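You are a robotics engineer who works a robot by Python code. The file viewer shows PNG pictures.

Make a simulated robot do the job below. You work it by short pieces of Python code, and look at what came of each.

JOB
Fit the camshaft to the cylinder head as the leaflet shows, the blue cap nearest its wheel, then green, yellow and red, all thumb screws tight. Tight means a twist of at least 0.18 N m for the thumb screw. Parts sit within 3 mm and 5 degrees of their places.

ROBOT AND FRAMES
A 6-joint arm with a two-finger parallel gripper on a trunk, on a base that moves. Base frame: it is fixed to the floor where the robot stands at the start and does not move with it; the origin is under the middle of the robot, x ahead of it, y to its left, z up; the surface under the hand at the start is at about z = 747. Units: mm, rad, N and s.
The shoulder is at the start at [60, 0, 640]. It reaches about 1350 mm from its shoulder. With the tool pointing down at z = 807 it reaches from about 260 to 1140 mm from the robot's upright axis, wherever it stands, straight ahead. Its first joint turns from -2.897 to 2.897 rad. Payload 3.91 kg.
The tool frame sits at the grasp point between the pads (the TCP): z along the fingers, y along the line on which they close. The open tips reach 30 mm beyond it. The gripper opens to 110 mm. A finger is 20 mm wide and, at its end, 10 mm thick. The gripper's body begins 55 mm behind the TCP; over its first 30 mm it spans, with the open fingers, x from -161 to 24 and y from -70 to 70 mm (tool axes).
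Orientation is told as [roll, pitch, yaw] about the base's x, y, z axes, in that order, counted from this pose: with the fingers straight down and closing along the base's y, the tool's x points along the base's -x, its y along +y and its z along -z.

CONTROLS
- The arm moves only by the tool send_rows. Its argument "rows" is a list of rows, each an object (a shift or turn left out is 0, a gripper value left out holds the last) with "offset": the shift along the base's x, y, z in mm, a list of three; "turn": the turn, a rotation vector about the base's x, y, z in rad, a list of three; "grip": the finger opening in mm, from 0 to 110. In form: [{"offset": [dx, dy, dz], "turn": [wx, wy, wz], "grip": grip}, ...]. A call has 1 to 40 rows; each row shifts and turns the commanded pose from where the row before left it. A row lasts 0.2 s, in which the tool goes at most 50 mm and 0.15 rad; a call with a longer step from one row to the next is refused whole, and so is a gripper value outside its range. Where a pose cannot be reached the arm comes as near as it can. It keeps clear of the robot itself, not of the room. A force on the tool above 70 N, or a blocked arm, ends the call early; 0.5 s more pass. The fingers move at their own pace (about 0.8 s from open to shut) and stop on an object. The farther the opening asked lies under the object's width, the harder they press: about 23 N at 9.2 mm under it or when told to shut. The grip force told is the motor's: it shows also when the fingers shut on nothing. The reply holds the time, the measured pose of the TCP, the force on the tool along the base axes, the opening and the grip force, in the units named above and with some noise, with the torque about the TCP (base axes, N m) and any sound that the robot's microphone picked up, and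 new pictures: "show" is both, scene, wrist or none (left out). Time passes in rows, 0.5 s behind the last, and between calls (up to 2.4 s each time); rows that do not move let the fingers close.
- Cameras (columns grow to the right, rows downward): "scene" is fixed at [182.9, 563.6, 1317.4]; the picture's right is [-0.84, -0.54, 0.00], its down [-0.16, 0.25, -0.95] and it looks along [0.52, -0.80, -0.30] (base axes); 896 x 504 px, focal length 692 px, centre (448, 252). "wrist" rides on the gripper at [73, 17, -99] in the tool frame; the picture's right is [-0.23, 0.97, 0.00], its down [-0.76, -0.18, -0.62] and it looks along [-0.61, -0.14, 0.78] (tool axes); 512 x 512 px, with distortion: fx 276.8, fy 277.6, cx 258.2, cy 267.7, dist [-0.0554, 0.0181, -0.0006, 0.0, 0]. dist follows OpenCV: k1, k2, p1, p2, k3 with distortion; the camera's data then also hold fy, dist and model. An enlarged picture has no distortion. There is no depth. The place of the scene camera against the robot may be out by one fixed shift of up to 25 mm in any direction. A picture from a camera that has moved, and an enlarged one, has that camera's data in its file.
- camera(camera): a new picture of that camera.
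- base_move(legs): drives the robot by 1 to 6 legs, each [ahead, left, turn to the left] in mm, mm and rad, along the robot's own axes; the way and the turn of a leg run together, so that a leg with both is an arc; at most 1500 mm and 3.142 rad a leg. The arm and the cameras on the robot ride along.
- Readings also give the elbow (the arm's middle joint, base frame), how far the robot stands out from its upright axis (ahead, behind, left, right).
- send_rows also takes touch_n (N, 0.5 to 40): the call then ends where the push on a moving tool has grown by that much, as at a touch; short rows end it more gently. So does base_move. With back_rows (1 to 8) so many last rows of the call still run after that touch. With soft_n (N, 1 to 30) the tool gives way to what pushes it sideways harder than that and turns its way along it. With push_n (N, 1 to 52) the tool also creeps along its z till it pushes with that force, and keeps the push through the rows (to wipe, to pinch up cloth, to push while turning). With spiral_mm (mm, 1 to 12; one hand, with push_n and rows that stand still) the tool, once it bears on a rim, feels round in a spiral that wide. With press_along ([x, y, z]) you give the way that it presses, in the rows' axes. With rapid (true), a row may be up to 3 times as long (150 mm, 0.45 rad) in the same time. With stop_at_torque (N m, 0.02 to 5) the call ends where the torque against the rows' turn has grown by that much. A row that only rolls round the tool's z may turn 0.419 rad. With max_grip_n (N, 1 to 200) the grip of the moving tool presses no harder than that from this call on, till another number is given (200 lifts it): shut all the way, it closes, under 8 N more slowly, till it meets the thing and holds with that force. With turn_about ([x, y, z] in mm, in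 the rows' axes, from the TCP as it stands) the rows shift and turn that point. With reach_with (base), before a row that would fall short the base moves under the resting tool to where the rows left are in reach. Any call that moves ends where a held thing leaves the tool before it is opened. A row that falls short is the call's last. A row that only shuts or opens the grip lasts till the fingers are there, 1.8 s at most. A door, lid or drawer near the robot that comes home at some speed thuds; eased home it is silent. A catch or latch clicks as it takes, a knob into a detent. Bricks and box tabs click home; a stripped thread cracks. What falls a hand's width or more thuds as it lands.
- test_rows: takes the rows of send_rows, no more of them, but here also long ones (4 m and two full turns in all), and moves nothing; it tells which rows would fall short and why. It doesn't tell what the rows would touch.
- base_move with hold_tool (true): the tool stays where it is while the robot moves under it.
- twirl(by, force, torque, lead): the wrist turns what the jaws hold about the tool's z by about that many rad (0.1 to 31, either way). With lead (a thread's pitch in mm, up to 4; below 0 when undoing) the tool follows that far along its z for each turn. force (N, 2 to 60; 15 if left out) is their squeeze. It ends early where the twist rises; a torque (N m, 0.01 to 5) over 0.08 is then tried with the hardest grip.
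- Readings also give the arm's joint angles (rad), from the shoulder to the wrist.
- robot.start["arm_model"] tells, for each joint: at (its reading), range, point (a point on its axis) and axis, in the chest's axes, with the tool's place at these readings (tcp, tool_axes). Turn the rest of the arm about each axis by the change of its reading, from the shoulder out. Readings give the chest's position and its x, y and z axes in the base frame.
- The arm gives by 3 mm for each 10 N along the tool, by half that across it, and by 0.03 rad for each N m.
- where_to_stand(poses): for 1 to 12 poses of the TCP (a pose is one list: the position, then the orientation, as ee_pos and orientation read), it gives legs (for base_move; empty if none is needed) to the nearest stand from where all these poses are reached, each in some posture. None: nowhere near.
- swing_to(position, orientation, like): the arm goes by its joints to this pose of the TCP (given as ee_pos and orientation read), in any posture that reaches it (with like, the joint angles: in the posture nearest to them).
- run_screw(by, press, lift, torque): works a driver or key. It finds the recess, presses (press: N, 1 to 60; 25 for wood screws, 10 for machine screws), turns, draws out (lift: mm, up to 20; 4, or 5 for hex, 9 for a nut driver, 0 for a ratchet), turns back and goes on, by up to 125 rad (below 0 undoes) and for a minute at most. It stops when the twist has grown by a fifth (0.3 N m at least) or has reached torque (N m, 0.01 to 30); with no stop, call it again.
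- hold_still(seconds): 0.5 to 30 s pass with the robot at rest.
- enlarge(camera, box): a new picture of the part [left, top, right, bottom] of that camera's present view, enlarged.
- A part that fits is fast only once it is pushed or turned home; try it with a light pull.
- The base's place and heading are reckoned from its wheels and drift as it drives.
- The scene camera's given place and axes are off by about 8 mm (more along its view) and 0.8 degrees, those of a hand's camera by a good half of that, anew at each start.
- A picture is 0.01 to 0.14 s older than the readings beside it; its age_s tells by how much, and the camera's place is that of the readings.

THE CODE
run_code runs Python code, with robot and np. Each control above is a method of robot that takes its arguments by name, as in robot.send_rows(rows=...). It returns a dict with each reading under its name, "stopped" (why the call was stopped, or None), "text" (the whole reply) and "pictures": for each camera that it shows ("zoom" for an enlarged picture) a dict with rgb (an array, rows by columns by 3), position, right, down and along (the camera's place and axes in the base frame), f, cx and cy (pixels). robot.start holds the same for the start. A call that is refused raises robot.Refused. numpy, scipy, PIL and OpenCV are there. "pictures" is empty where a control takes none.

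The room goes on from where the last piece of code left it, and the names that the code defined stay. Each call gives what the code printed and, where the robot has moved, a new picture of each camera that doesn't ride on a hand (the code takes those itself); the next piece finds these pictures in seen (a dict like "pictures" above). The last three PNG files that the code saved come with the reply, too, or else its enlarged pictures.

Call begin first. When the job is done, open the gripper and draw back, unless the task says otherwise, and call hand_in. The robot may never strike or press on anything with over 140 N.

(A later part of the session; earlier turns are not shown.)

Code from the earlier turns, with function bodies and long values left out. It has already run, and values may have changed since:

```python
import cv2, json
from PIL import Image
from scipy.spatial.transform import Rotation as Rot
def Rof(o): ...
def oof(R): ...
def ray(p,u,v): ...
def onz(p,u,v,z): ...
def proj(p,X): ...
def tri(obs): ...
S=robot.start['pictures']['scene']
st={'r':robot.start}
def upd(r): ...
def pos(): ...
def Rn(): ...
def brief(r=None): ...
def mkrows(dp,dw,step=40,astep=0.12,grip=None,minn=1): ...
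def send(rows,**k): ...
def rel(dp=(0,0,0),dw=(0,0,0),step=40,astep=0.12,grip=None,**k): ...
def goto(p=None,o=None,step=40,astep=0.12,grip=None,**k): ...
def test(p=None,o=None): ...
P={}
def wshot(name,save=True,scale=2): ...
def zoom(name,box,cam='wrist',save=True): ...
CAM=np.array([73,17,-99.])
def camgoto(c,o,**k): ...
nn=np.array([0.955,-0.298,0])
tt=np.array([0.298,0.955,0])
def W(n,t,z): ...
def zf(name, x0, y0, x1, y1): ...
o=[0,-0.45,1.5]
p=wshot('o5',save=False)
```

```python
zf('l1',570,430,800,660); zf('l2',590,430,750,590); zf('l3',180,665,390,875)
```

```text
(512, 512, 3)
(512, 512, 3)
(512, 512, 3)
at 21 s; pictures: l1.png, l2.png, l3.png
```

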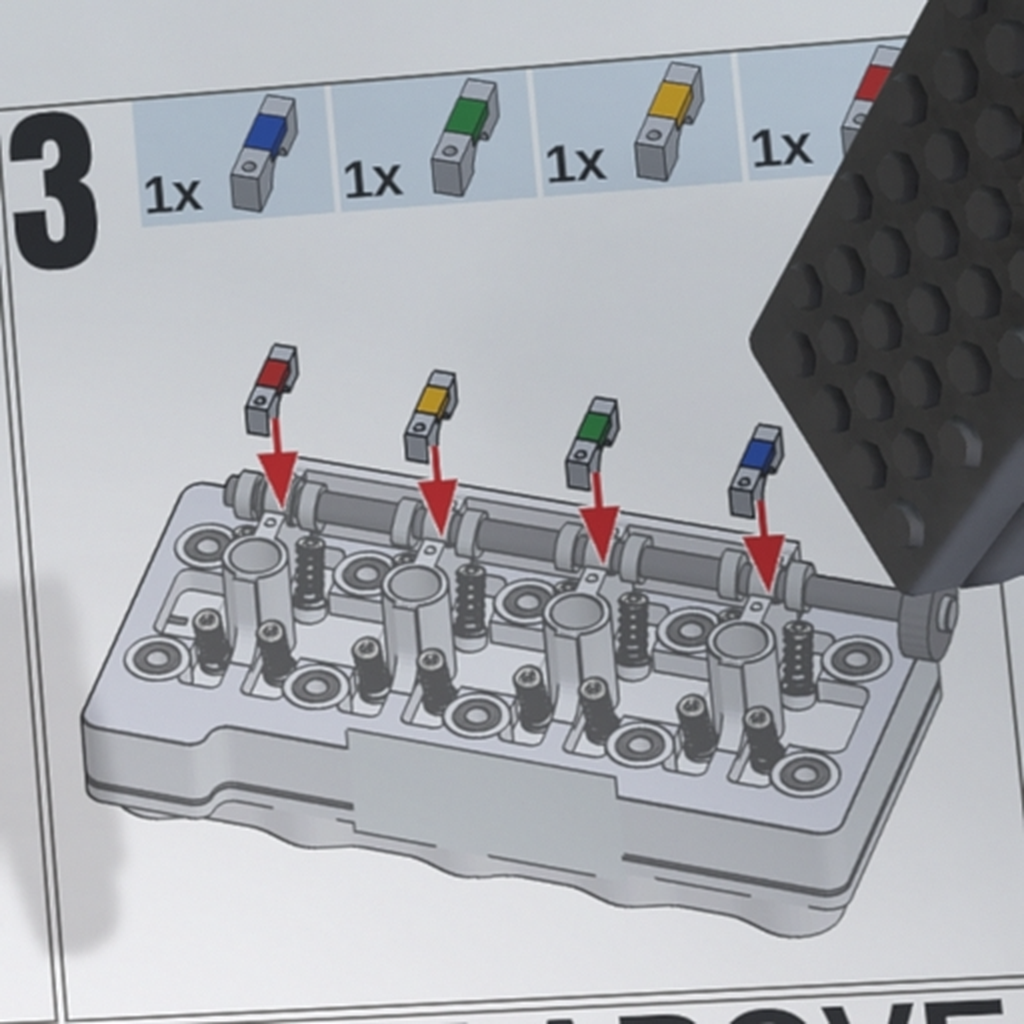

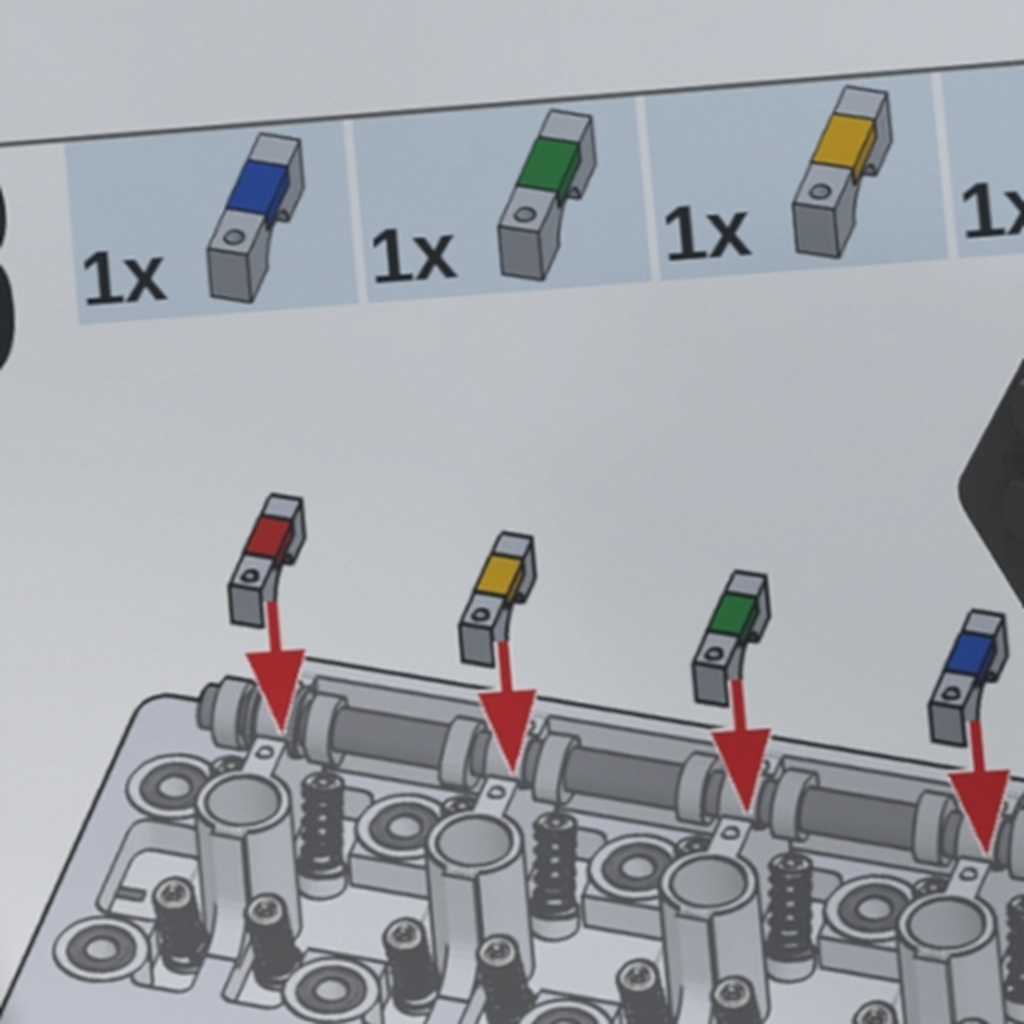

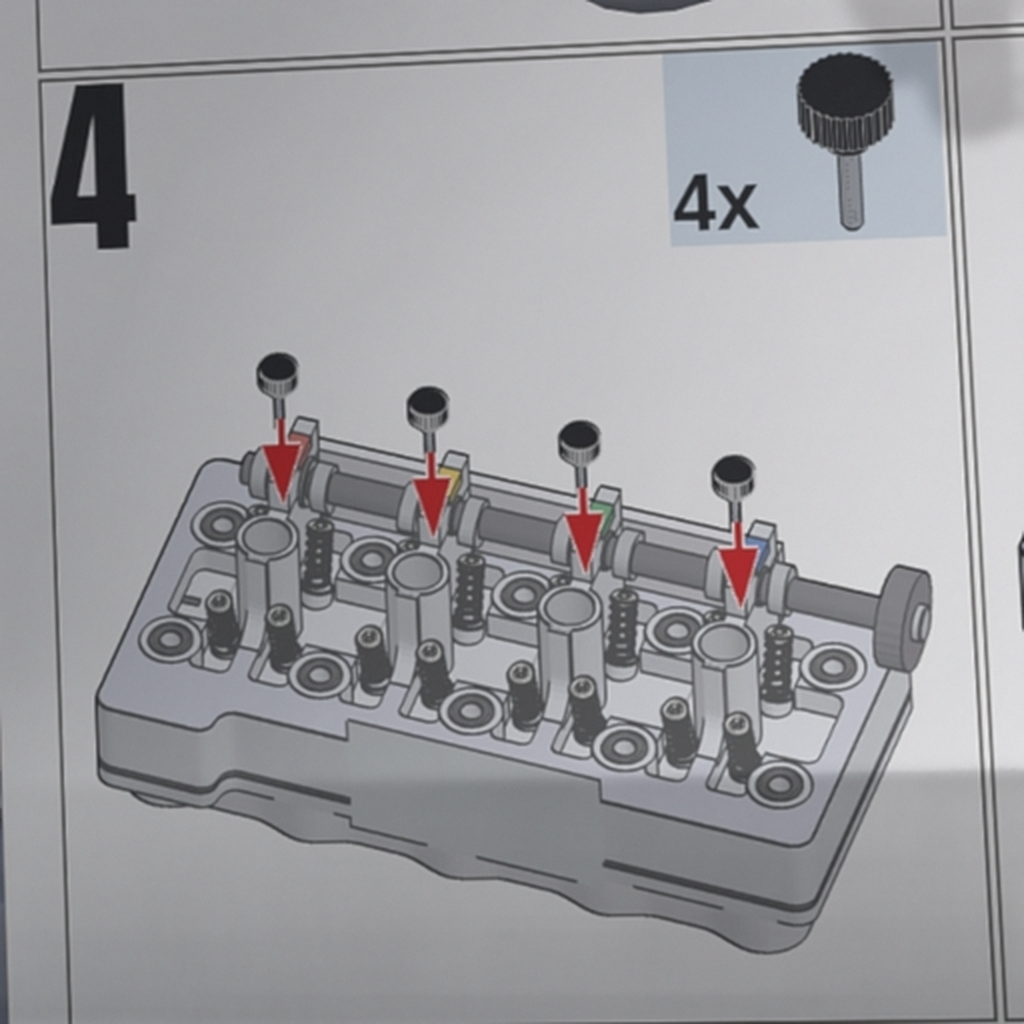

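```python
def NT(X): 
    X=np.array(X); return np.array([X@nn,X@tt,X[...,2]]).T
fl=lambda x,y:(511.5-x/2,511.5-y/2)
for a,b in [((884,787),(686,922)),((623,800),(408,930)),((368,812),(163,932))]:
    X,e=tri([(P['o4'],*fl(*a)),(P['o5'],*fl(*b))]); print(X,NT(X),e)
X,e=tri([(P['o4'],*fl(955,795)),(P['o5'],*fl(835,880))]); print(X,NT(X),e)
X,e=tri([(S,443,191),(P['o5'],*fl(793,386))]); print('leaflet top far',X,NT(X),e)
goto([640,-800,1090],[0,0,0.6]); goto(W(800,-590,1030),[0,0,-0.3]); brief(); print(st['r']['joint angles'])
wshot('h1')
```

```text
[ 806.015 -852.618  892.814] [1023.825 -574.057  892.814] [1.48, 1.48]
[ 708.201 -824.403  898.17 ] [ 922.004 -576.261  898.17 ] [0.94, 0.94]
[ 610.925 -788.095  888.688] [ 818.286 -570.575  888.688] [0.78, 0.78]
[ 926.946 -817.069  782.526] [1128.72  -504.071  782.526] [0.94, 0.94]
leaflet top far [ 989.192 -662.504 1004.355] [1142.105 -337.912 1004.355] [10.25, 10.25]
pos [589.6, -803.4, 1031.1] ori [0.003, -0.004, -0.299] F [0.5, -0.5, 0.9] M [0.01, 0.01, -0.03] w 110.0 gf 0.0 stop None t 26.3
[0.63, 0.192, 0.0, 1.415, 0.003, 1.529, -0.332]
at 26 s; pictures: scene, h1.png
```

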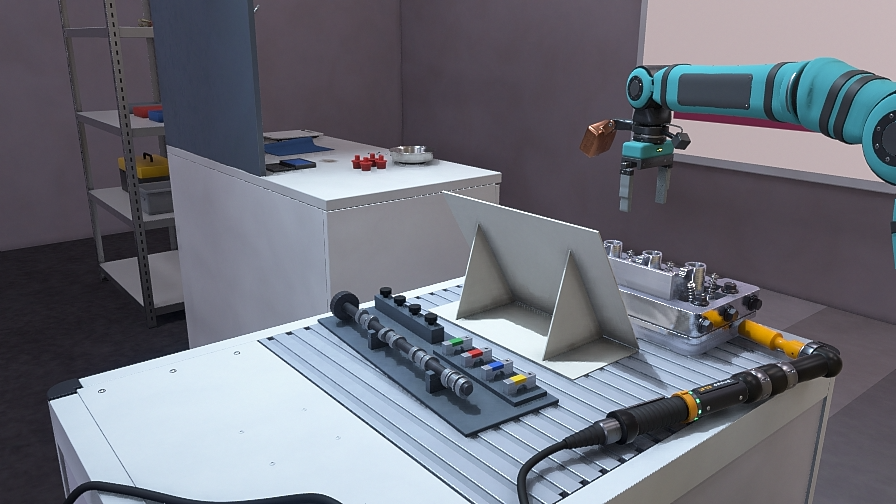

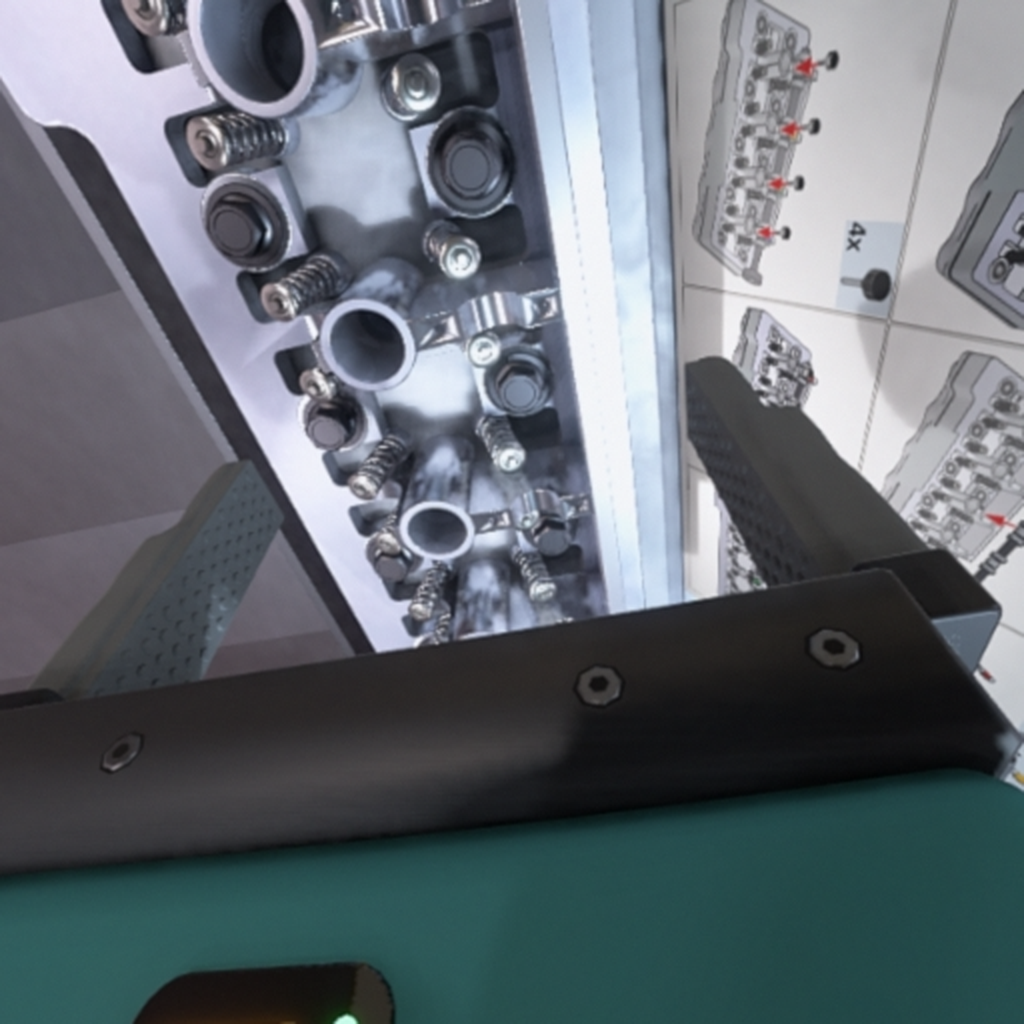

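```python
for k in ('l1','l3','h1'):
    print({a:b for a,b in P[k].items() if a not in('rgb','R')})
L=[]
for i in range(8):
    r=robot.camera(camera='wrist'); p=r['pictures']['wrist']; L.append(np.r_[p['position'],p['along']*1000,p['right']*1000])
print(r.keys()); print(np.array(L))
L=[]
for i in range(6):
    r=upd(robot.hold_still(seconds=0.5)); L.append(np.r_[r['ee_pos'],np.array(r['orientation'])*1000,r['wrist_force'],r['moment']])
print(np.array(L)); print(r['text'])
```

```text
{'position': array([ 735.5, -940.7, 1126.7]), 'right': array([-0.957,  0.273,  0.097]), 'down': array([0.205, 0.403, 0.892]), 'along': array([ 0.204,  0.874, -0.442]), 'f': 1203.3, 'cx': 647.5, 'cy': 380.5, 'age_s': 0.044, 'tcp': array([ 761.9, -833.2, 1071.5])}
{'position': array([ 735.5, -940.7, 1126.7]), 'right': array([-0.957,  0.273,  0.097]), 'down': array([0.205, 0.403, 0.892]), 'along': array([ 0.204,  0.874, -0.442]), 'f': 1279.4, 'cx': -273.1, 'cy': 923.8, 'age_s': 0.044, 'tcp': array([ 761.9, -833.2, 1071.5])}
{'position': array([ 522.4, -765.2, 1130.3]), 'right': array([0.504, 0.864, 0.004]), 'down': array([ 0.674, -0.396,  0.624]), 'along': array([ 0.541, -0.312, -0.781]), 'f': 276.8, 'cx': 258.2, 'cy': 267.7, 'fy': 277.6, 'dist': array([-0.055,  0.018, -0.001,  0.   ,  0.   ]), 'model': 'radial', 'age_s': 0.031, 'tcp': array([ 589.6, -803.4, 1031.1])}
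dict_keys(['stopped', 'text', 'taken', 'pictures'])
[[ 522.4 -765.2 1130.3  540.6 -312.1 -781.2  503.9  863.8    3.6]
 [ 522.4 -765.2 1130.3  540.6 -312.1 -781.2  503.9  863.8    3.6]
 [ 522.4 -765.2 1130.3  540.6 -312.1 -781.2  503.9  863.8    3.6]
 [ 522.4 -765.2 1130.3  540.6 -312.1 -781.2  503.9  863.8    3.6]
 [ 522.4 -765.2 1130.3  540.6 -312.1 -781.2  503.9  863.8    3.6]
 [ 522.4 -765.2 1130.3  540.6 -312.1 -781.2  503.9  863.8    3.6]
 [ 522.4 -765.2 1130.3  540.6 -312.1 -781.2  503.9  863.8    3.6]
 [ 522.4 -765.2 1130.3  540.6 -312.1 -781.2  503.9  863.8    3.6]]
[[ 589.6  -803.3  1031.2     1.     -2.   -298.     -0.2     0.3     0.3    -0.02    0.02    0.02]
 [ 589.7  -803.3  1031.2     1.     -2.   -298.      0.5     0.1    -0.1     0.02    0.02    0.01]
 [ 589.7  -803.3  1031.2     1.     -2.   -298.      1.1     0.8    -0.6     0.      0.      0.  ]
 [ 589.7  -803.3  1031.2     1.     -2.   -298.      0.5     0.      0.2     0.     -0.01   -0.01]
 [ 589.7  -803.3  1031.2     1.     -2.   -298.     -0.4    -0.4    -0.1    -0.01   -0.01   -0.01]
 [ 589.7  -803.3  1031.2     1.     -2.   -298.      0.1     0.6    -0.1    -0.03   -0.01    0.01]]
clock: 29.3
ee_pos: [589.7, -803.3, 1031.2]
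orientation: [0.001, -0.002, -0.298]
wrist_force: [0.1, 0.6, -0.1]
mean force: [0.17, 0.01, 0.28]
moment: [-0.03, -0.01, 0.01]
grip_width: 110.0
grasp_force: 0.1
joint angles: [0.63, 0.192, 0.0, 1.415, 0.003, 1.531, -0.333]
elbow: [141.8, -480.0, 1211.9]
robot x, y, heading: [-47.1, -385.3, 0.002]
stands out: [798.0, 305.0, 305.0, 508.0]
chest position: [15.5, -386.9, 639.2]
chest axes: [[1.0, -0.0009, -0.0034], [0.0009, 1.0, 0.0018], [0.0034, -0.0018, 1.0]]
at 29 s; pictures: scene
```

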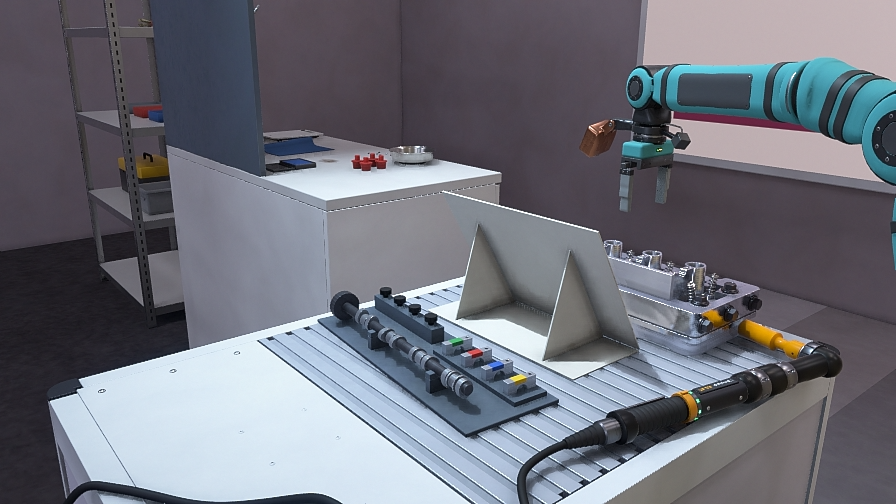

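```python
import pickle
def settle(s=0.5): return upd(robot.hold_still(seconds=s))
def visible(p,X):
    u,v=proj(p,X)[0]
    if (np.array(X)-p['position'])@p['along']<20: return False
    return 15<u<497 and 10<v<345-0.14*u
def zat(name,X,half=42,p=None,save=False):
    p=p or wshot('_tmp',save=False)
    u,v=proj(p,X)[0]
    u=np.clip(u,half,512-half); v=np.clip(v,half,512-half)
    return zoom(name,[round(u)-half,round(v)-half,round(u)+half,round(v)+half],save=save)
HN=[717,819,921,1023]
V={}
def survey(name):
    settle()
    p=wshot(name,save=False); V[name]={'raw':p,'tiles':[],'holes':{}}
    for b in ([0,0,200,200],[156,0,356,200],[312,0,512,200],[60,140,260,340],[220,120,420,320]):
        V[name]['tiles'].append(zoom('_t',b,save=False))
    for i,n in enumerate(HN):
        X=W(n,-596,893)
        if visible(p,X): V[name]['holes'][i]=zat('_t',X,55,p)
    print(name,pos(),st['r']['orientation'],list(V[name]['holes']))
survey('c0')
poses=[(W(740,-590,1010),[0,0,-0.3]),(W(900,-560,1020),[0,0,-0.1]),(W(800,-520,1060),[0,0,0.4]),(W(880,-560,1020),[0,0,1.27]),(W(960,-520,1040),[0,0,1.27])]
for i,(p_,o_) in enumerate(poses):
    goto(p_,o_); survey('c%d'%(i+1))
def mont(ims,name,cols=3,size=512):
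    ims=[cv2.resize(im,(size,size),interpolation=cv2.INTER_CUBIC) if im.shape[0]!=size else im for im in ims]
    while len(ims)%cols: ims.append(np.zeros_like(ims[0]))
    Image.fromarray(np.vstack([np.hstack(ims[i:i+cols]) for i in range(0,len(ims),cols)])).save(name+'.png')
mont([V[k]['raw']['rgb'] for k in V],'m')
```

```text
c0 [ 589.7 -803.3 1031.2] [0.001, -0.002, -0.298] [0, 1, 2]
c1 [ 531.9 -784.9 1011.2] [0.001, -0.002, -0.298] [0, 1]
c2 [ 692.8 -803.6 1018.9] [0.004, 0.001, -0.103] [1, 2, 3]
c3 [ 607.6 -735.7 1058.7] [-0.007, -0.001, 0.403] [1, 2, 3]
c4 [ 673.1 -795.8 1020.1] [0.003, -0.004, 1.27] [0, 1, 2, 3]
c5 [ 761.1 -783.4 1040.3] [0.001, 0.002, 1.268] [2, 3]
at 40 s; pictures: scene, m.png
```

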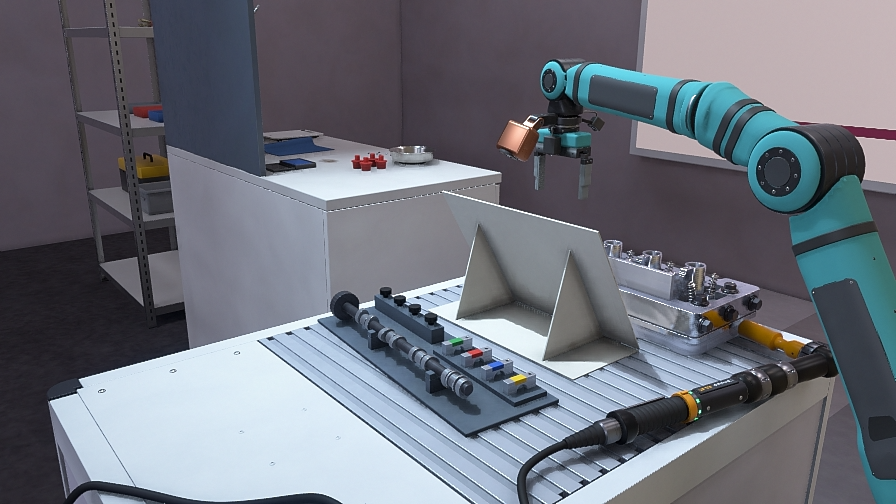

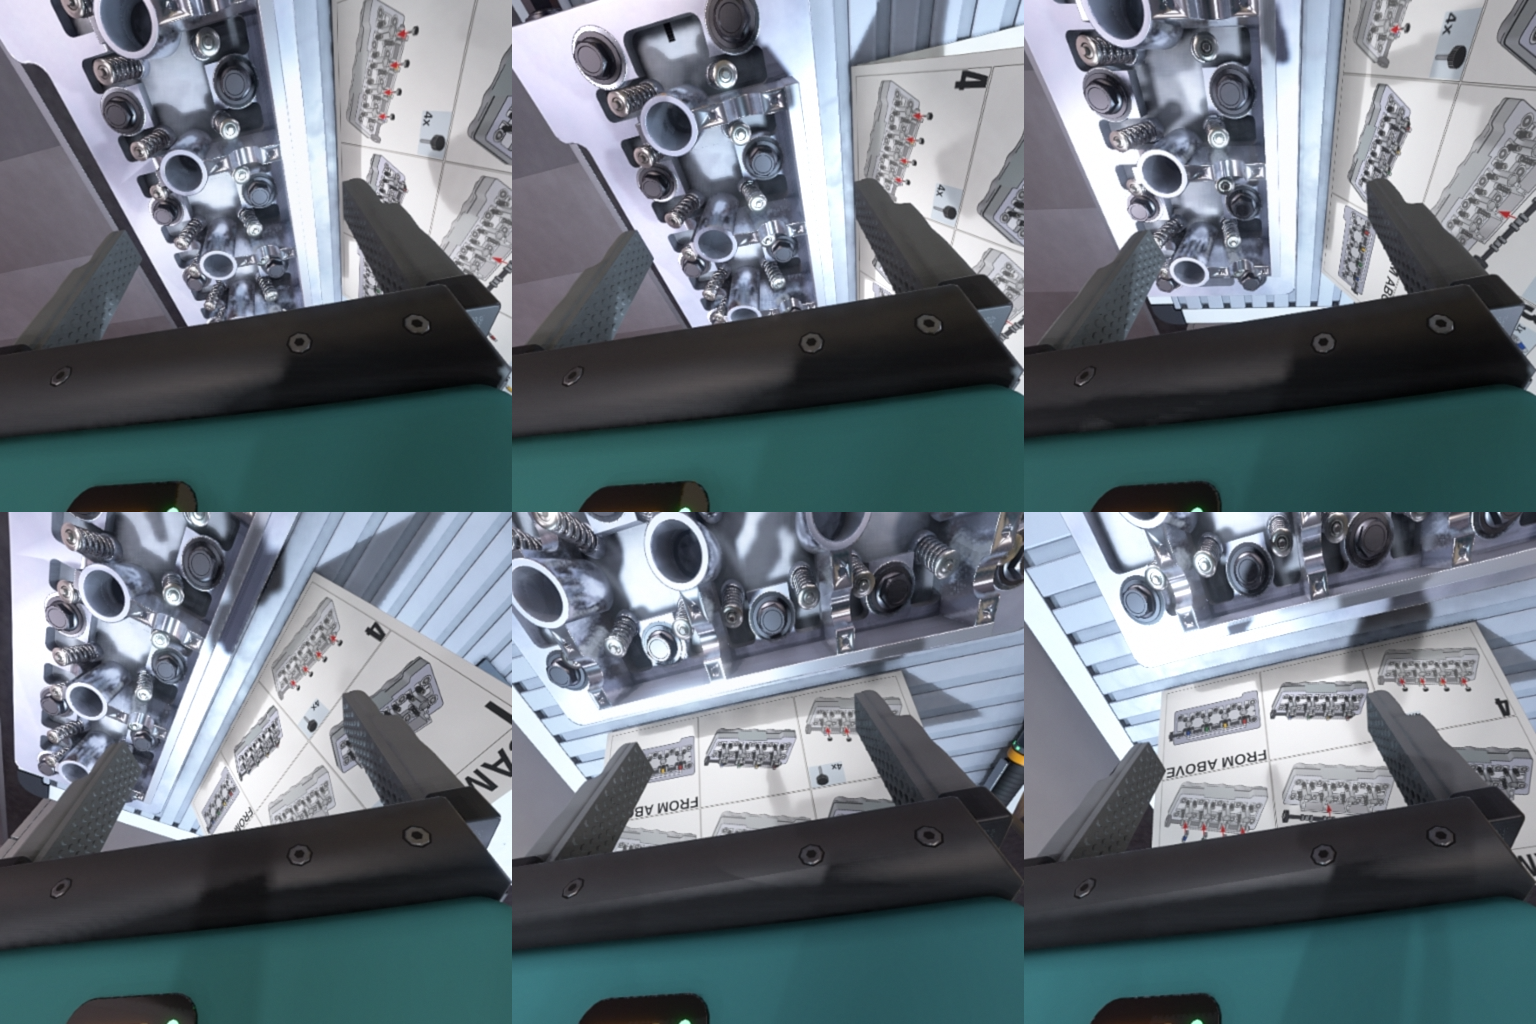

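```python
poses=[(W(930,-540,1030),[0,0,2.2]),(W(880,-560,1020),[0,-0.35,2.0]),(W(850,-570,1020),[0,-0.45,1.3]),(W(800,-570,1020),[0.35,-0.2,0.5]),(W(830,-570,1020),[0.45,0,-0.3]),(W(870,-640,1010),[0,0,-1.3]),(W(920,-640,1000),[0,0,-1.9])]
for i,(p_,o_) in enumerate(poses):
    goto(p_,o_); survey('c%d'%(i+6))
mont([V[k]['raw']['rgb'] for k in list(V)[6:]],'m',cols=4)
print(st['r']['joint angles'])
```

```text
c6 [ 727.6 -791.1 1030. ] [-0.004, -0.006, 2.196] [0, 1, 2]
c7 [ 674.2 -798.8 1021.1] [0.002, -0.345, 2.006] [0, 1, 2]
c8 [ 641.7 -797.2 1019.5] [0.002, -0.444, 1.3] [1, 2]
c9 [ 593.4 -781.6 1019.2] [0.346, -0.203, 0.495] [1, 2, 3]
c10 [ 625.6 -791.4 1020.9] [0.455, 0.005, -0.298] [0, 1, 2]
c11 [ 639.1 -870.9 1009.4] [-0.006, -0.008, -1.298] [1, 2, 3]
c12 [ 686.6 -884.1  999.5] [0.005, 0.004, -1.903] [1, 2, 3]
[0.639, 0.422, 0.0, 1.147, 0.005, 1.566, 1.262]
at 56 s; pictures: scene
```

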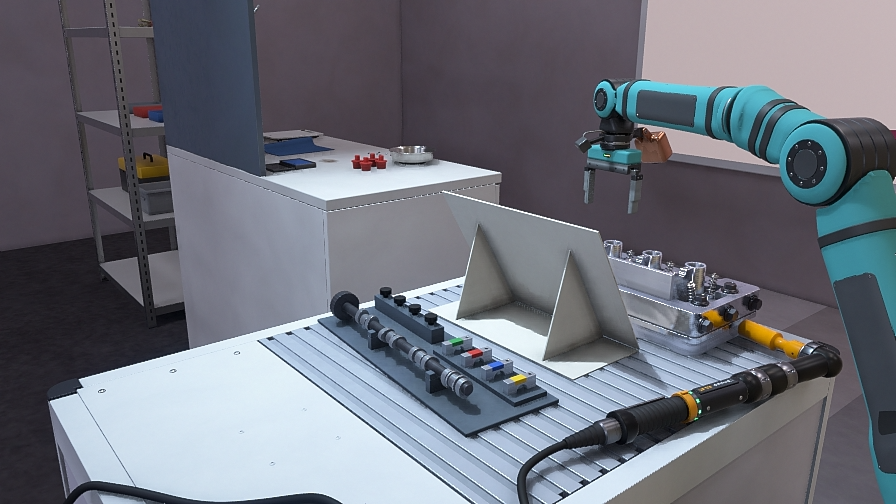

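```python
from scipy.optimize import least_squares
# gripper mask in raw image
mask_raw=np.zeros((512,512),np.uint8)
poly=np.array([[0,0],[511,0],[511,215],[511,275],[470,268],[400,195],[365,172],[338,178],[338,220],[372,285],[100,325],[145,255],[124,225],[108,228],[0,340]])
cv2.fillPoly(mask_raw,[poly],255)
def corr(p,cal):
    # corrected copy of a picture dict; cal = (rotvec in cam axes, shift in cam axes)
    q=dict(p); A=np.stack([p['right'],p['down'],p['along']],1)
    U,_,Vt=np.linalg.svd(A); A=U@Vt
    q['position']=np.array(p['position'])+A@cal[3:6]
    A2=A@Rot.from_rotvec(cal[:3]).as_matrix()
    q['right'],q['down'],q['along']=A2[:,0],A2[:,1],A2[:,2]
    return q
def rect(view,O,eu,ev,w,h,res,cal):
    uu,vv=np.meshgrid(np.arange(w)*res,np.arange(h)*res)
    X=O+uu[...,None]*eu+vv[...,None]*ev; X=X.reshape(-1,3)
    raw=corr(view['raw'],cal); uv=proj(raw,X).reshape(h,w,2).astype(np.float32)
    front=(((X-raw['position'])@raw['along'])>30).reshape(h,w)
    m=(cv2.remap(mask_raw,uv[...,0],uv[...,1],cv2.INTER_NEAREST,borderValue=0)>0)&front
    out=np.zeros((h,w,3),np.uint8); src=-np.ones((h,w),int); best=np.zeros((h,w))
    for i,t in enumerate(view['tiles']):
        q=corr(t,cal); uv=proj(q,X).reshape(h,w,2).astype(np.float32)
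        d=np.minimum(np.minimum(uv[...,0],511-uv[...,0]),np.minimum(uv[...,1],511-uv[...,1]))
        s=(d>best)&m
        im=cv2.remap(t['rgb'],uv[...,0],uv[...,1],cv2.INTER_CUBIC)
        out[s]=im[s]; src[s]=i; best[s]=d[s]
    return out,src
cal=np.zeros(6)
top=W(700,-334,997); bot=W(700,-495,730); ev=(bot-top)/np.linalg.norm(bot-top)
res=0.5
RR={k:rect(V[k],top,nn,ev,900,640,res,cal) for k in list(V)[:11]}
ims=[cv2.resize(RR[k][0],(450,320),interpolation=cv2.INTER_AREA) for k in RR]+[np.zeros((320,450,3),np.uint8)]
Image.fromarray(np.vstack([np.hstack(ims[i:i+3]) for i in range(0,12,3)])).save('m.png')
```

```text
at 56 s; pictures: m.png
```

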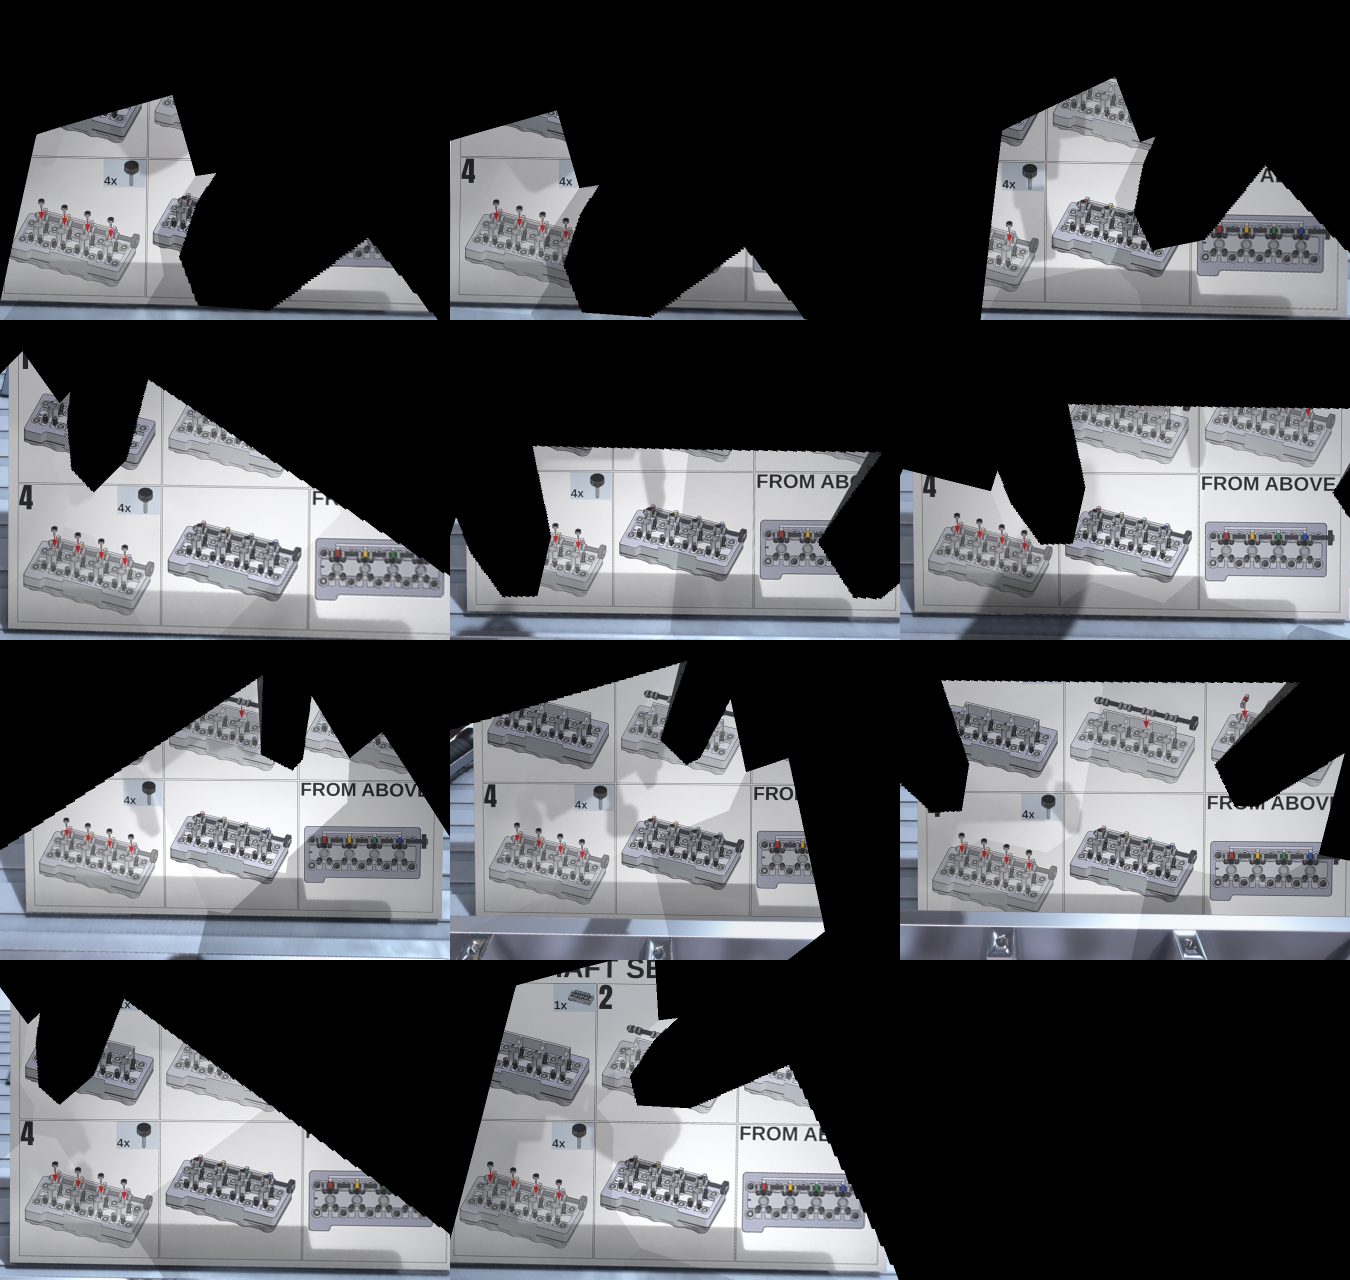

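```python
sift=cv2.SIFT_create(4000,contrastThreshold=0.02)
def calib(O,eu,ev,cal,keys):
    RR={k:rect(V[k],O,eu,ev,900,640,res,cal) for k in keys}
    F={}
    for k in keys:
        im,src=RR[k]; m=cv2.erode((src>=0).astype(np.uint8)*255,np.ones((15,15)))
        kp,de=sift.detectAndCompute(cv2.cvtColor(im,cv2.COLOR_RGB2GRAY),m)
        xy=np.array([q.pt for q in kp]); X=O+xy[:,:1]*res*eu+xy[:,1:]*res*ev
        q=corr(V[k]['raw'],cal); A=np.stack([q['right'],q['down'],q['along']],1)
        d=(X-q['position'])@A; d/=np.linalg.norm(d,axis=1)[:,None]   # rays in true cam axes
        F[k]=(xy,de,d)
    M=[]; bf=cv2.BFMatcher()
    for i,a in enumerate(keys):
        for b in keys[i+1:]:
            mm=[m for m,n in bf.knnMatch(F[a][1],F[b][1],k=2) if m.distance<0.7*n.distance]
            if len(mm)<15: continue
            ia=np.array([m.queryIdx for m in mm]); ib=np.array([m.trainIdx for m in mm])
            ok=np.linalg.norm(F[a][0][ia]-F[b][0][ib],axis=1)<90
            ia,ib=ia[ok],ib[ok]
            if len(ia)<15: continue
            H,inl=cv2.findHomography(F[a][0][ia],F[b][0][ib],cv2.RANSAC,1.2)
            inl=inl.ravel()>0
            if inl.sum()<15: continue
            s=np.where(inl)[0]; s=np.random.permutation(s)[:80]
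            M.append((a,b,F[a][2][ia[s]],F[b][2][ib[s]]))
    nrm=np.cross(eu,ev); C=O+225*eu+160*ev
    def f(x):
        N=nrm+x[6]*eu+x[7]*ev; N/=np.linalg.norm(N); c=C+x[8]*nrm
        Q={k:corr(V[k]['raw'],x[:6]) for k in keys}; out=[]
        for a,b,da,db in M:
            Xs=[]
            for k,d in((a,da),(b,db)):
                q=Q[k]; D=d@np.stack([q['right'],q['down'],q['along']],0)
                Xs.append(q['position']+D*(((c-q['position'])@N)/(D@N))[:,None])
            e=Xs[0]-Xs[1]; out.append(np.c_[e@eu,e@ev].ravel())
        return np.concatenate(out)
    s=least_squares(f,np.r_[cal,0,0,0],loss='soft_l1',f_scale=0.4,x_scale=[.01]*3+[3]*3+[.01,.01,3])
    x=s.x; print('pairs',len(M),'rms',np.sqrt(np.mean(s.fun**2)),'med',np.median(abs(s.fun)),'cal',x[:3]*57.3,x[3:6],x[6:])
    N=nrm+x[6]*eu+x[7]*ev; N/=np.linalg.norm(N); c=C+x[8]*nrm
    eu2=np.cross([0,0,1.],N); eu2/=np.linalg.norm(eu2); eu2*=np.sign(eu2@eu); ev2=np.cross(N,eu2)
    return c-225*eu2-160*ev2,eu2,ev2,x[:6],M,s
keys=list(V)[:11]; O,eu=top,nn/np.linalg.norm(nn); ev_=ev
for it in range(3):
    O,eu,ev_,cal,M,s=calib(O,eu,ev_,cal,keys)
print(O,eu,ev_,np.arctan2(eu[1],eu[0]))
i=0
for a,b,da,db in M:
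    e=s.fun[i:i+2*len(da)].reshape(-1,2); i+=2*len(da); print(a,b,len(da),e.mean(0).round(2),e.std(0).round(2),end=' | ')
```

```text
pairs 55 rms 0.876403738478797 med 0.6248929234534337 cal [-0.122  0.431  0.059] [13.718  1.193  6.929] [ 0.02  -0.012 -6.481]
pairs 55 rms 0.882282485656168 med 0.6279806823071998 cal [-0.141  0.443  0.064] [13.67   1.131  6.861] [ 0.    -0.002 -0.132]
pairs 55 rms 0.8784415172615767 med 0.6275181556833863 cal [-0.129  0.433  0.053] [13.742  1.154  6.926] [0.    0.001 0.035]
[ 570.226 -530.201 1001.486] [ 0.947 -0.321 -0.   ] [-0.162 -0.478 -0.863] -0.3262591753856949
c0 c1 80 [-0.64 -1.27] [0.12 0.07] | c0 c2 80 [-2.47 -1.81] [0.24 0.16] | c0 c3 80 [-1.46 -1.48] [0.13 0.11] | c0 c4 80 [-1.02 -1.21] [0.24 0.12] | c0 c5 80 [-0.92 -0.38] [0.19 0.19] | c0 c6 80 [-0.87 -0.99] [0.38 0.18] | c0 c7 80 [-0.95 -0.72] [0.27 0.13] | c0 c8 80 [-0.33 -1.67] [0.24 0.13] | c0 c9 80 [-1.43 -0.74] [0.42 0.13] | c0 c10 80 [-1.43 -0.68] [0.12 0.08] | c1 c2 25 [-2.01 -0.57] [0.42 0.17] | c1 c3 80 [-0.82 -0.23] [0.41 0.1 ] | c1 c4 32 [-0.53  0.07] [0.57 0.2 ] | c1 c5 70 [-0.08  0.77] [0.31 0.24] | c1 c6 50 [0.07 0.23] [0.36 0.13] | c1 c7 65 [-0.04  0.63] [0.38 0.12] | c1 c8 46 [ 0.37 -0.36] [0.2 0.1] | c1 c9 80 [-0.6  0.5] [0.48 0.11] | c1 c10 64 [-0.75  0.6 ] [0.2  0.11] | c2 c3 80 [0.71 0.25] [0.29 0.19] | c2 c4 80 [1.04 0.55] [0.46 0.14] | c2 c5 80 [1.13 1.77] [0.28 0.26] | c2 c6 80 [0.79 0.66] [0.6  0.22] | c2 c7 80 [1.1  0.78] [0.47 0.38] | c2 c8 80 [ 1.44 -0.25] [0.68 0.4 ] | c2 c9 80 [0.69 0.88] [0.41 0.25] | c2 c10 80 [1.07 0.91] [0.21 0.28] | c3 c4 80 [0.36 0.32] [0.23 0.17] | c3 c5 80 [0.58 1.29] [0.17 0.33] | c3 c6 80 [0.46 0.49] [0.4  0.17] | c3 c7 80 [0.5  0.68] [0.34 0.3 ] | c3 c8 80 [ 0.89 -0.35] [0.33 0.3 ] | c3 c9 80 [0.05 0.74] [0.17 0.15]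 | c3 c10 80 [0.29 0.75] [0.35 0.13] | c4 c5 80 [0.47 1.13] [0.36 0.18] | c4 c6 80 [-0.11  0.14] [0.16 0.22] | c4 c7 80 [-0.07  0.17] [0.13 0.33] | c4 c8 80 [ 0.52 -0.79] [0.15 0.29] | c4 c9 80 [-0.26  0.36] [0.2  0.21] | c4 c10 80 [0.19 0.35] [0.64 0.21] | c5 c6 80 [-0.43 -0.96] [0.48 0.28] | c5 c7 80 [-0.22 -0.78] [0.4  0.52] | c5 c8 80 [ 0.1  -1.78] [0.53 0.56] | c5 c9 80 [-0.55 -0.7 ] [0.2  0.35] | c5 c10 80 [-0.25 -0.69] [0.26 0.35] | c6 c7 80 [-0.05  0.14] [0.17 0.29] | c6 c8 80 [ 0.49 -0.85] [0.2  0.35] | c6 c9 80 [-0.21  0.24] [0.28 0.26] | c6 c10 80 [-0.01  0.3 ] [0.61 0.2 ] | c7 c8 80 [ 0.53 -0.92] [0.16 0.13] | c7 c9 80 [-0.37  0.09] [0.25 0.28] | c7 c10 80 [-0.46  0.09] [0.64 0.21] | c8 c9 80 [-0.86  1.06] [0.22 0.24] | c8 c10 80 [-0.73  1.09] [0.72 0.22] | c9 c10 80 [0.33 0.07] [0.56 0.13] |
at 56 s; pictures: none, as the robot has not moved
```

```python
p=V['c0']['raw']; q=corr(p,cal)
for y in(-55,55):
    for x in(10,-10):
        X=p['tcp']+p['R']@np.array([x,y,30.]); print(x,y,proj(p,X)[0],proj(q,X)[0])
nrm=np.cross(eu,ev_); C=O+225*eu+160*ev_
def f2(x,perview=False):
    N=nrm+x[6]*eu+x[7]*ev_; N/=np.linalg.norm(N); c=C+x[8]*nrm
    Q={k:corr(V[k]['raw'],x[:6]) for k in keys}; out=[]
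    for a,b,da,db in M:
        Xs=[]
        for k,d in((a,da),(b,db)):
            xy=d[:,:2]/d[:,2:]; r2=(xy**2).sum(1,keepdims=True)
            xy=xy*(1+x[9]+x[12]*r2)*[1,1+x[13]]+x[10:12]; d=np.c_[xy,np.ones(len(xy))]
            q=Q[k]; D=d@np.stack([q['right'],q['down'],q['along']],0)
            Xs.append(q['position']+D*(((c-q['position'])@N)/(D@N))[:,None])
        e=Xs[0]-Xs[1]; out.append(np.c_[e@eu,e@ev_].ravel())
    return np.concatenate(out)
s2=least_squares(f2,np.r_[cal,np.zeros(8)],loss='soft_l1',f_scale=0.4,x_scale=[.01]*3+[3]*3+[.01,.01,3]+[.01]*5)
print(np.sqrt(np.mean(s2.fun**2)),s2.x[:3]*57.3,s2.x[3:6],s2.x[6:9],s2.x[9:]*100)
for k in V:
    p=V[k]['raw']; A=np.stack([p['right'],p['down'],p['along']],1)
    print(k,p['R'].T@(p['position']-p['tcp']),(p['R'].T@A)[:,2],np.abs(V[k]['tiles'][-1]['position']-p['position']).max())
```

```text
10 -55 [157.424 234.925] [124.398 230.677]
-10 -55 [172.367 263.134] [142.312 260.371]
10 55 [362.88  191.387] [337.176 184.053]
-10 55 [362.964 225.912] [339.262 220.869]
0.8415538079220655 [0.062 0.357 0.018] [13.688  0.427  0.455] [0.001 0.005 0.498] [-1.571  0.148  0.522 -1.429 -0.222]
c0 [ 75.197  16.694 -99.334] [-0.606 -0.139  0.783] 0.0
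c1 [ 73.958  17.074 -97.531] [-0.606 -0.141  0.782] 0.0
c2 [ 74.373  16.741 -97.859] [-0.606 -0.144  0.782] 0.0
c3 [ 73.9    16.729 -98.193] [-0.607 -0.142  0.782] 0.0
c4 [ 74.178  17.265 -99.446] [-0.607 -0.141  0.782] 0.0
c5 [ 72.086  18.604 -98.837] [-0.607 -0.141  0.782] 0.0
c6 [ 73.328  17.317 -98.312] [-0.606 -0.139  0.783] 0.0
c7 [ 72.4    17.45  -97.604] [-0.606 -0.141  0.783] 0.0
c8 [ 73.417  18.578 -97.895] [-0.607 -0.141  0.782] 0.0
c9 [ 73.167  16.883 -99.567] [-0.607 -0.142  0.782] 0.0
c10 [ 75.318  15.964 -98.979] [-0.608 -0.139  0.782] 0.0
c11 [ 72.387  15.523 -97.677] [-0.608 -0.141  0.781] 0.0
c12 [ 70.695  15.382 -98.842] [-0.608 -0.143  0.781] 0.0
at 56 s; pictures: none, as the robot has not moved
```

```python
A0=np.array([[-0.2265,0.974,0],[-0.7625,-0.1773,-0.6222],[-0.606,-0.1409,0.7828]]).T
U,_,Vt=np.linalg.svd(A0); A0=U@Vt
def corr2(p,cal):
    q=dict(p); A=p['R']@A0
    q['position']=p['tcp']+p['R']@CAM+A@cal[3:6]
    A2=A@Rot.from_rotvec(cal[:3]).as_matrix()
    q['right'],q['down'],q['along']=A2[:,0],A2[:,1],A2[:,2]
    return q
def f3(x,cf,intr):
    N=nrm+x[6]*eu+x[7]*ev_; N/=np.linalg.norm(N); c=C+x[8]*nrm
    Q={k:cf(V[k]['raw'],x[:6]) for k in keys}; out=[]
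    for a,b,da,db in M:
        Xs=[]
        for k,d in((a,da),(b,db)):
            if intr:
                xy=d[:,:2]/d[:,2:]; r2=(xy**2).sum(1,keepdims=True)
                xy=xy*(1+x[9]+x[12]*r2)*[1,1+x[13]]+x[10:12]; d=np.c_[xy,np.ones(len(xy))]
            q=Q[k]; D=d@np.stack([q['right'],q['down'],q['along']],0)
            Xs.append(q['position']+D*(((c-q['position'])@N)/(D@N))[:,None])
        e=Xs[0]-Xs[1]; out.append(np.c_[e@eu,e@ev_].ravel())
    return np.concatenate(out)
for intr in (0,1):
    n=14 if intr else 9
    s2=least_squares(f3,np.r_[cal,np.zeros(8)][:n],loss='soft_l1',f_scale=0.4,x_scale=([.01]*3+[3]*3+[.01,.01,3]+[.01]*5)[:n],args=(corr2,intr))
    print(np.sqrt(np.mean(s2.fun**2)),s2.x[:3]*57.3,s2.x[3:6],s2.x[6:9],s2.x[9:]*100)
    if not intr: cal2=s2.x[:6].copy()
```

```text
0.8006880248708886 [-0.301  0.809  0.312] [10.578 -0.133  6.428] [-0.008  0.001  1.604] []
0.7847453560761665 [0.133 0.718 0.331] [ 9.996 -2.259  7.43 ] [-0.01   0.004  2.068] [ 0.166  0.333  1.256 -0.021 -0.585]
at 56 s; pictures: none, as the robot has not moved
```

```python
for k in V:
    p=V[k]['raw']; A=np.stack([p['right'],p['down'],p['along']],1)
    print(k,p['tcp'],oof(p['R']),'d',p['position']-p['tcp']-p['R']@CAM,'rot',Rot.from_matrix(A@(p['R']@A0).T).as_rotvec()*1000)
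def corrw(w):
    def cf(p,cal):
        a=corr(p,cal); b=corr2(p,cal); q=dict(p)
        for k in('position','right','down','along'): q[k]=w*a[k]+(1-w)*b[k]
        return q
    return cf
for w in (-0.5,0.25,0.5,0.75,1.5):
    s2=least_squares(f3,np.r_[cal,np.zeros(3)],loss='soft_l1',f_scale=0.4,x_scale=([.01]*3+[3]*3+[.01,.01,3]),args=(corrw(w),0))
    print(w,np.sqrt(np.mean(s2.fun**2)),s2.x[:3]*57.3,s2.x[3:6],s2.x[6:9])
```

```text
c0 [ 589.7 -803.3 1031.2] [ 0.001 -0.002 -0.298] d [-2.191  0.352  0.329] rot [ 2.114 -1.097 -0.559]
c1 [ 531.9 -784.9 1011.2] [ 0.001 -0.002 -0.298] d [-0.891  0.352 -1.471] rot [-0.146 -0.68  -0.889]
c2 [ 692.8 -803.6 1018.9] [ 0.004  0.001 -0.103] d [-1.393 -0.111 -1.14 ] rot [-2.576 -0.43  -0.993]
c3 [ 607.6 -735.7 1058.7] [-0.007 -0.001  0.403] d [-0.719 -0.607 -0.806] rot [ 1.594 -0.655 -3.207]
c4 [ 673.1 -795.8 1020.1] [ 0.003 -0.004  1.27 ] d [-0.601 -1.049  0.442] rot [ 1.404  0.859 -1.378]
c5 [ 761.1 -783.4 1040.3] [0.001 0.002 1.268] d [-1.259  1.35  -0.163] rot [ 0.185 -1.088  0.912]
c6 [ 727.6 -791.1 1030. ] [-0.004 -0.006  2.196] d [-0.065 -0.447 -0.691] rot [-0.582  1.465  0.673]
c7 [ 674.2 -798.8 1021.1] [ 0.002 -0.345  2.006] d [-0.848  0.749 -1.11 ] rot [ 0.32   0.442 -0.704]
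c8 [ 641.7 -797.2 1019.5] [ 0.002 -0.444  1.3  ] d [-1.497  0.515 -1.174] rot [ 1.33  -0.253 -0.561]
c9 [ 593.4 -781.6 1019.2] [ 0.346 -0.203  0.495] d [-0.088 -0.392  0.45 ] rot [-0.836 -1.26   0.015]
c10 [ 625.6 -791.4 1020.9] [ 0.455  0.005 -0.298] d [-2.489 -0.2   -0.462] rot [ 0.762 -2.316  0.112]
c11 [ 639.1 -870.9 1009.4] [-0.006 -0.008 -1.298] d [-1.263 -1.    -1.309] rot [-2.955 -0.835 -0.388]
c12 [ 686.6 -884.1  999.5] [ 0.005  0.004 -1.903] d [-2.28  -1.651 -0.175] rot [-1.87   2.187 -0.892]
-0.5 1.2700267340734535 [-0.362  0.981  0.442] [ 9.042 -0.755  6.254] [-0.012  0.004  2.503]
0.25 0.6430618963870858 [-0.238  0.693  0.22 ] [11.622  0.35   6.623] [-0.007 -0.001  1.159]
0.5 0.6029018822753811 [-0.191  0.59   0.148] [12.505  0.655  6.794] [-0.005 -0.002  0.765]
0.75 0.6935634207746838 [-0.171  0.514  0.096] [13.116  0.807  6.867] [-0.002 -0.001  0.394]
1.5 1.367418449561786 [-0.063  0.306  0.037] [14.629  1.828  6.905] [ 0.005  0.004 -0.756]
at 56 s; pictures: none, as the robot has not moved
```

```python
s2=least_squares(f3,np.r_[cal,np.zeros(3)],loss='soft_l1',f_scale=0.4,x_scale=([.01]*3+[3]*3+[.01,.01,3]),args=(corrw(0.5),0))
CAL=s2.x[:6].copy()
_cw=corrw(0.5)
def cc(p): return _cw(p,CAL)
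ang=-0.3263
nn=np.array([np.cos(ang),np.sin(ang),0]); tt=np.array([-np.sin(ang),np.cos(ang),0])
for a,b in [((884,787),(686,922)),((623,800),(408,930)),((368,812),(163,932))]:
    X,e=tri([(cc(P['o4']),*fl(*a)),(cc(P['o5']),*fl(*b))]); print(X,NT(X),e)
def ortho(p,n0,t0,z,hw,hh,res=0.2,grid=10,label=None,raw=False):
    # picture: right = +n, up = +t
    w=int(2*hw/res); h=int(2*hh/res)
    n=n0-hw+(np.arange(w)+.5)*res; t=t0+hh-(np.arange(h)+.5)*res
    N,T=np.meshgrid(n,t); X=N[...,None]*nn+T[...,None]*tt+np.array([0,0,z])
    uv=proj(p if raw else cc(p),X.reshape(-1,3)).reshape(h,w,2).astype(np.float32)
    im=cv2.remap(p['rgb'],uv[...,0],uv[...,1],cv2.INTER_CUBIC).copy()
    if grid:
        for g in np.arange(np.ceil((n0-hw)/grid)*grid,n0+hw,grid):
            x=int((g-n0+hw)/res); cv2.line(im,(x,0),(x,8),(255,255,0),1); cv2.putText(im,'%d'%g,(x+2,20),0,0.35,(255,60,0),1)
            for g2 in np.arange(np.ceil((t0-hh)/grid)*grid,t0+hh,grid):
                y=int((t0+hh-g2)/res); cv2.circle(im,(x,y),1,(255,0,0),-1)
        for g in np.arange(np.ceil((t0-hh)/grid)*grid,t0+hh,grid):
            y=int((t0+hh-g)/res); cv2.line(im,(0,y),(8,y),(255,255,0),1); cv2.putText(im,'%d'%g,(10,y+4),0,0.35,(255,60,0),1)
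    if label: cv2.putText(im,label,(w-60,h-8),0,0.5,(0,255,0),2)
    return im
def sheet(ims,name,cols):
    ims=list(ims)
    while len(ims)%cols: ims.append(np.zeros_like(ims[0]))
    Image.fromarray(np.vstack([np.hstack(ims[i:i+cols]) for i in range(0,len(ims),cols)])).save(name+'.png')
sheet([ortho(V[k]['holes'][2],935,-572,890,22,45,label=k) for k in V if 2 in V[k]['holes']],'m',6)
```

```text
[ 794.891 -839.731  890.51 ] [1022.116 -540.628  890.51 ] [1.05, 1.05]
[ 695.892 -812.348  896.987] [ 919.564 -546.423  896.987] [0.61, 0.61]
[ 597.781 -777.114  888.937] [ 815.335 -544.497  888.937] [0.97, 0.97]
at 56 s; pictures: m.png
```

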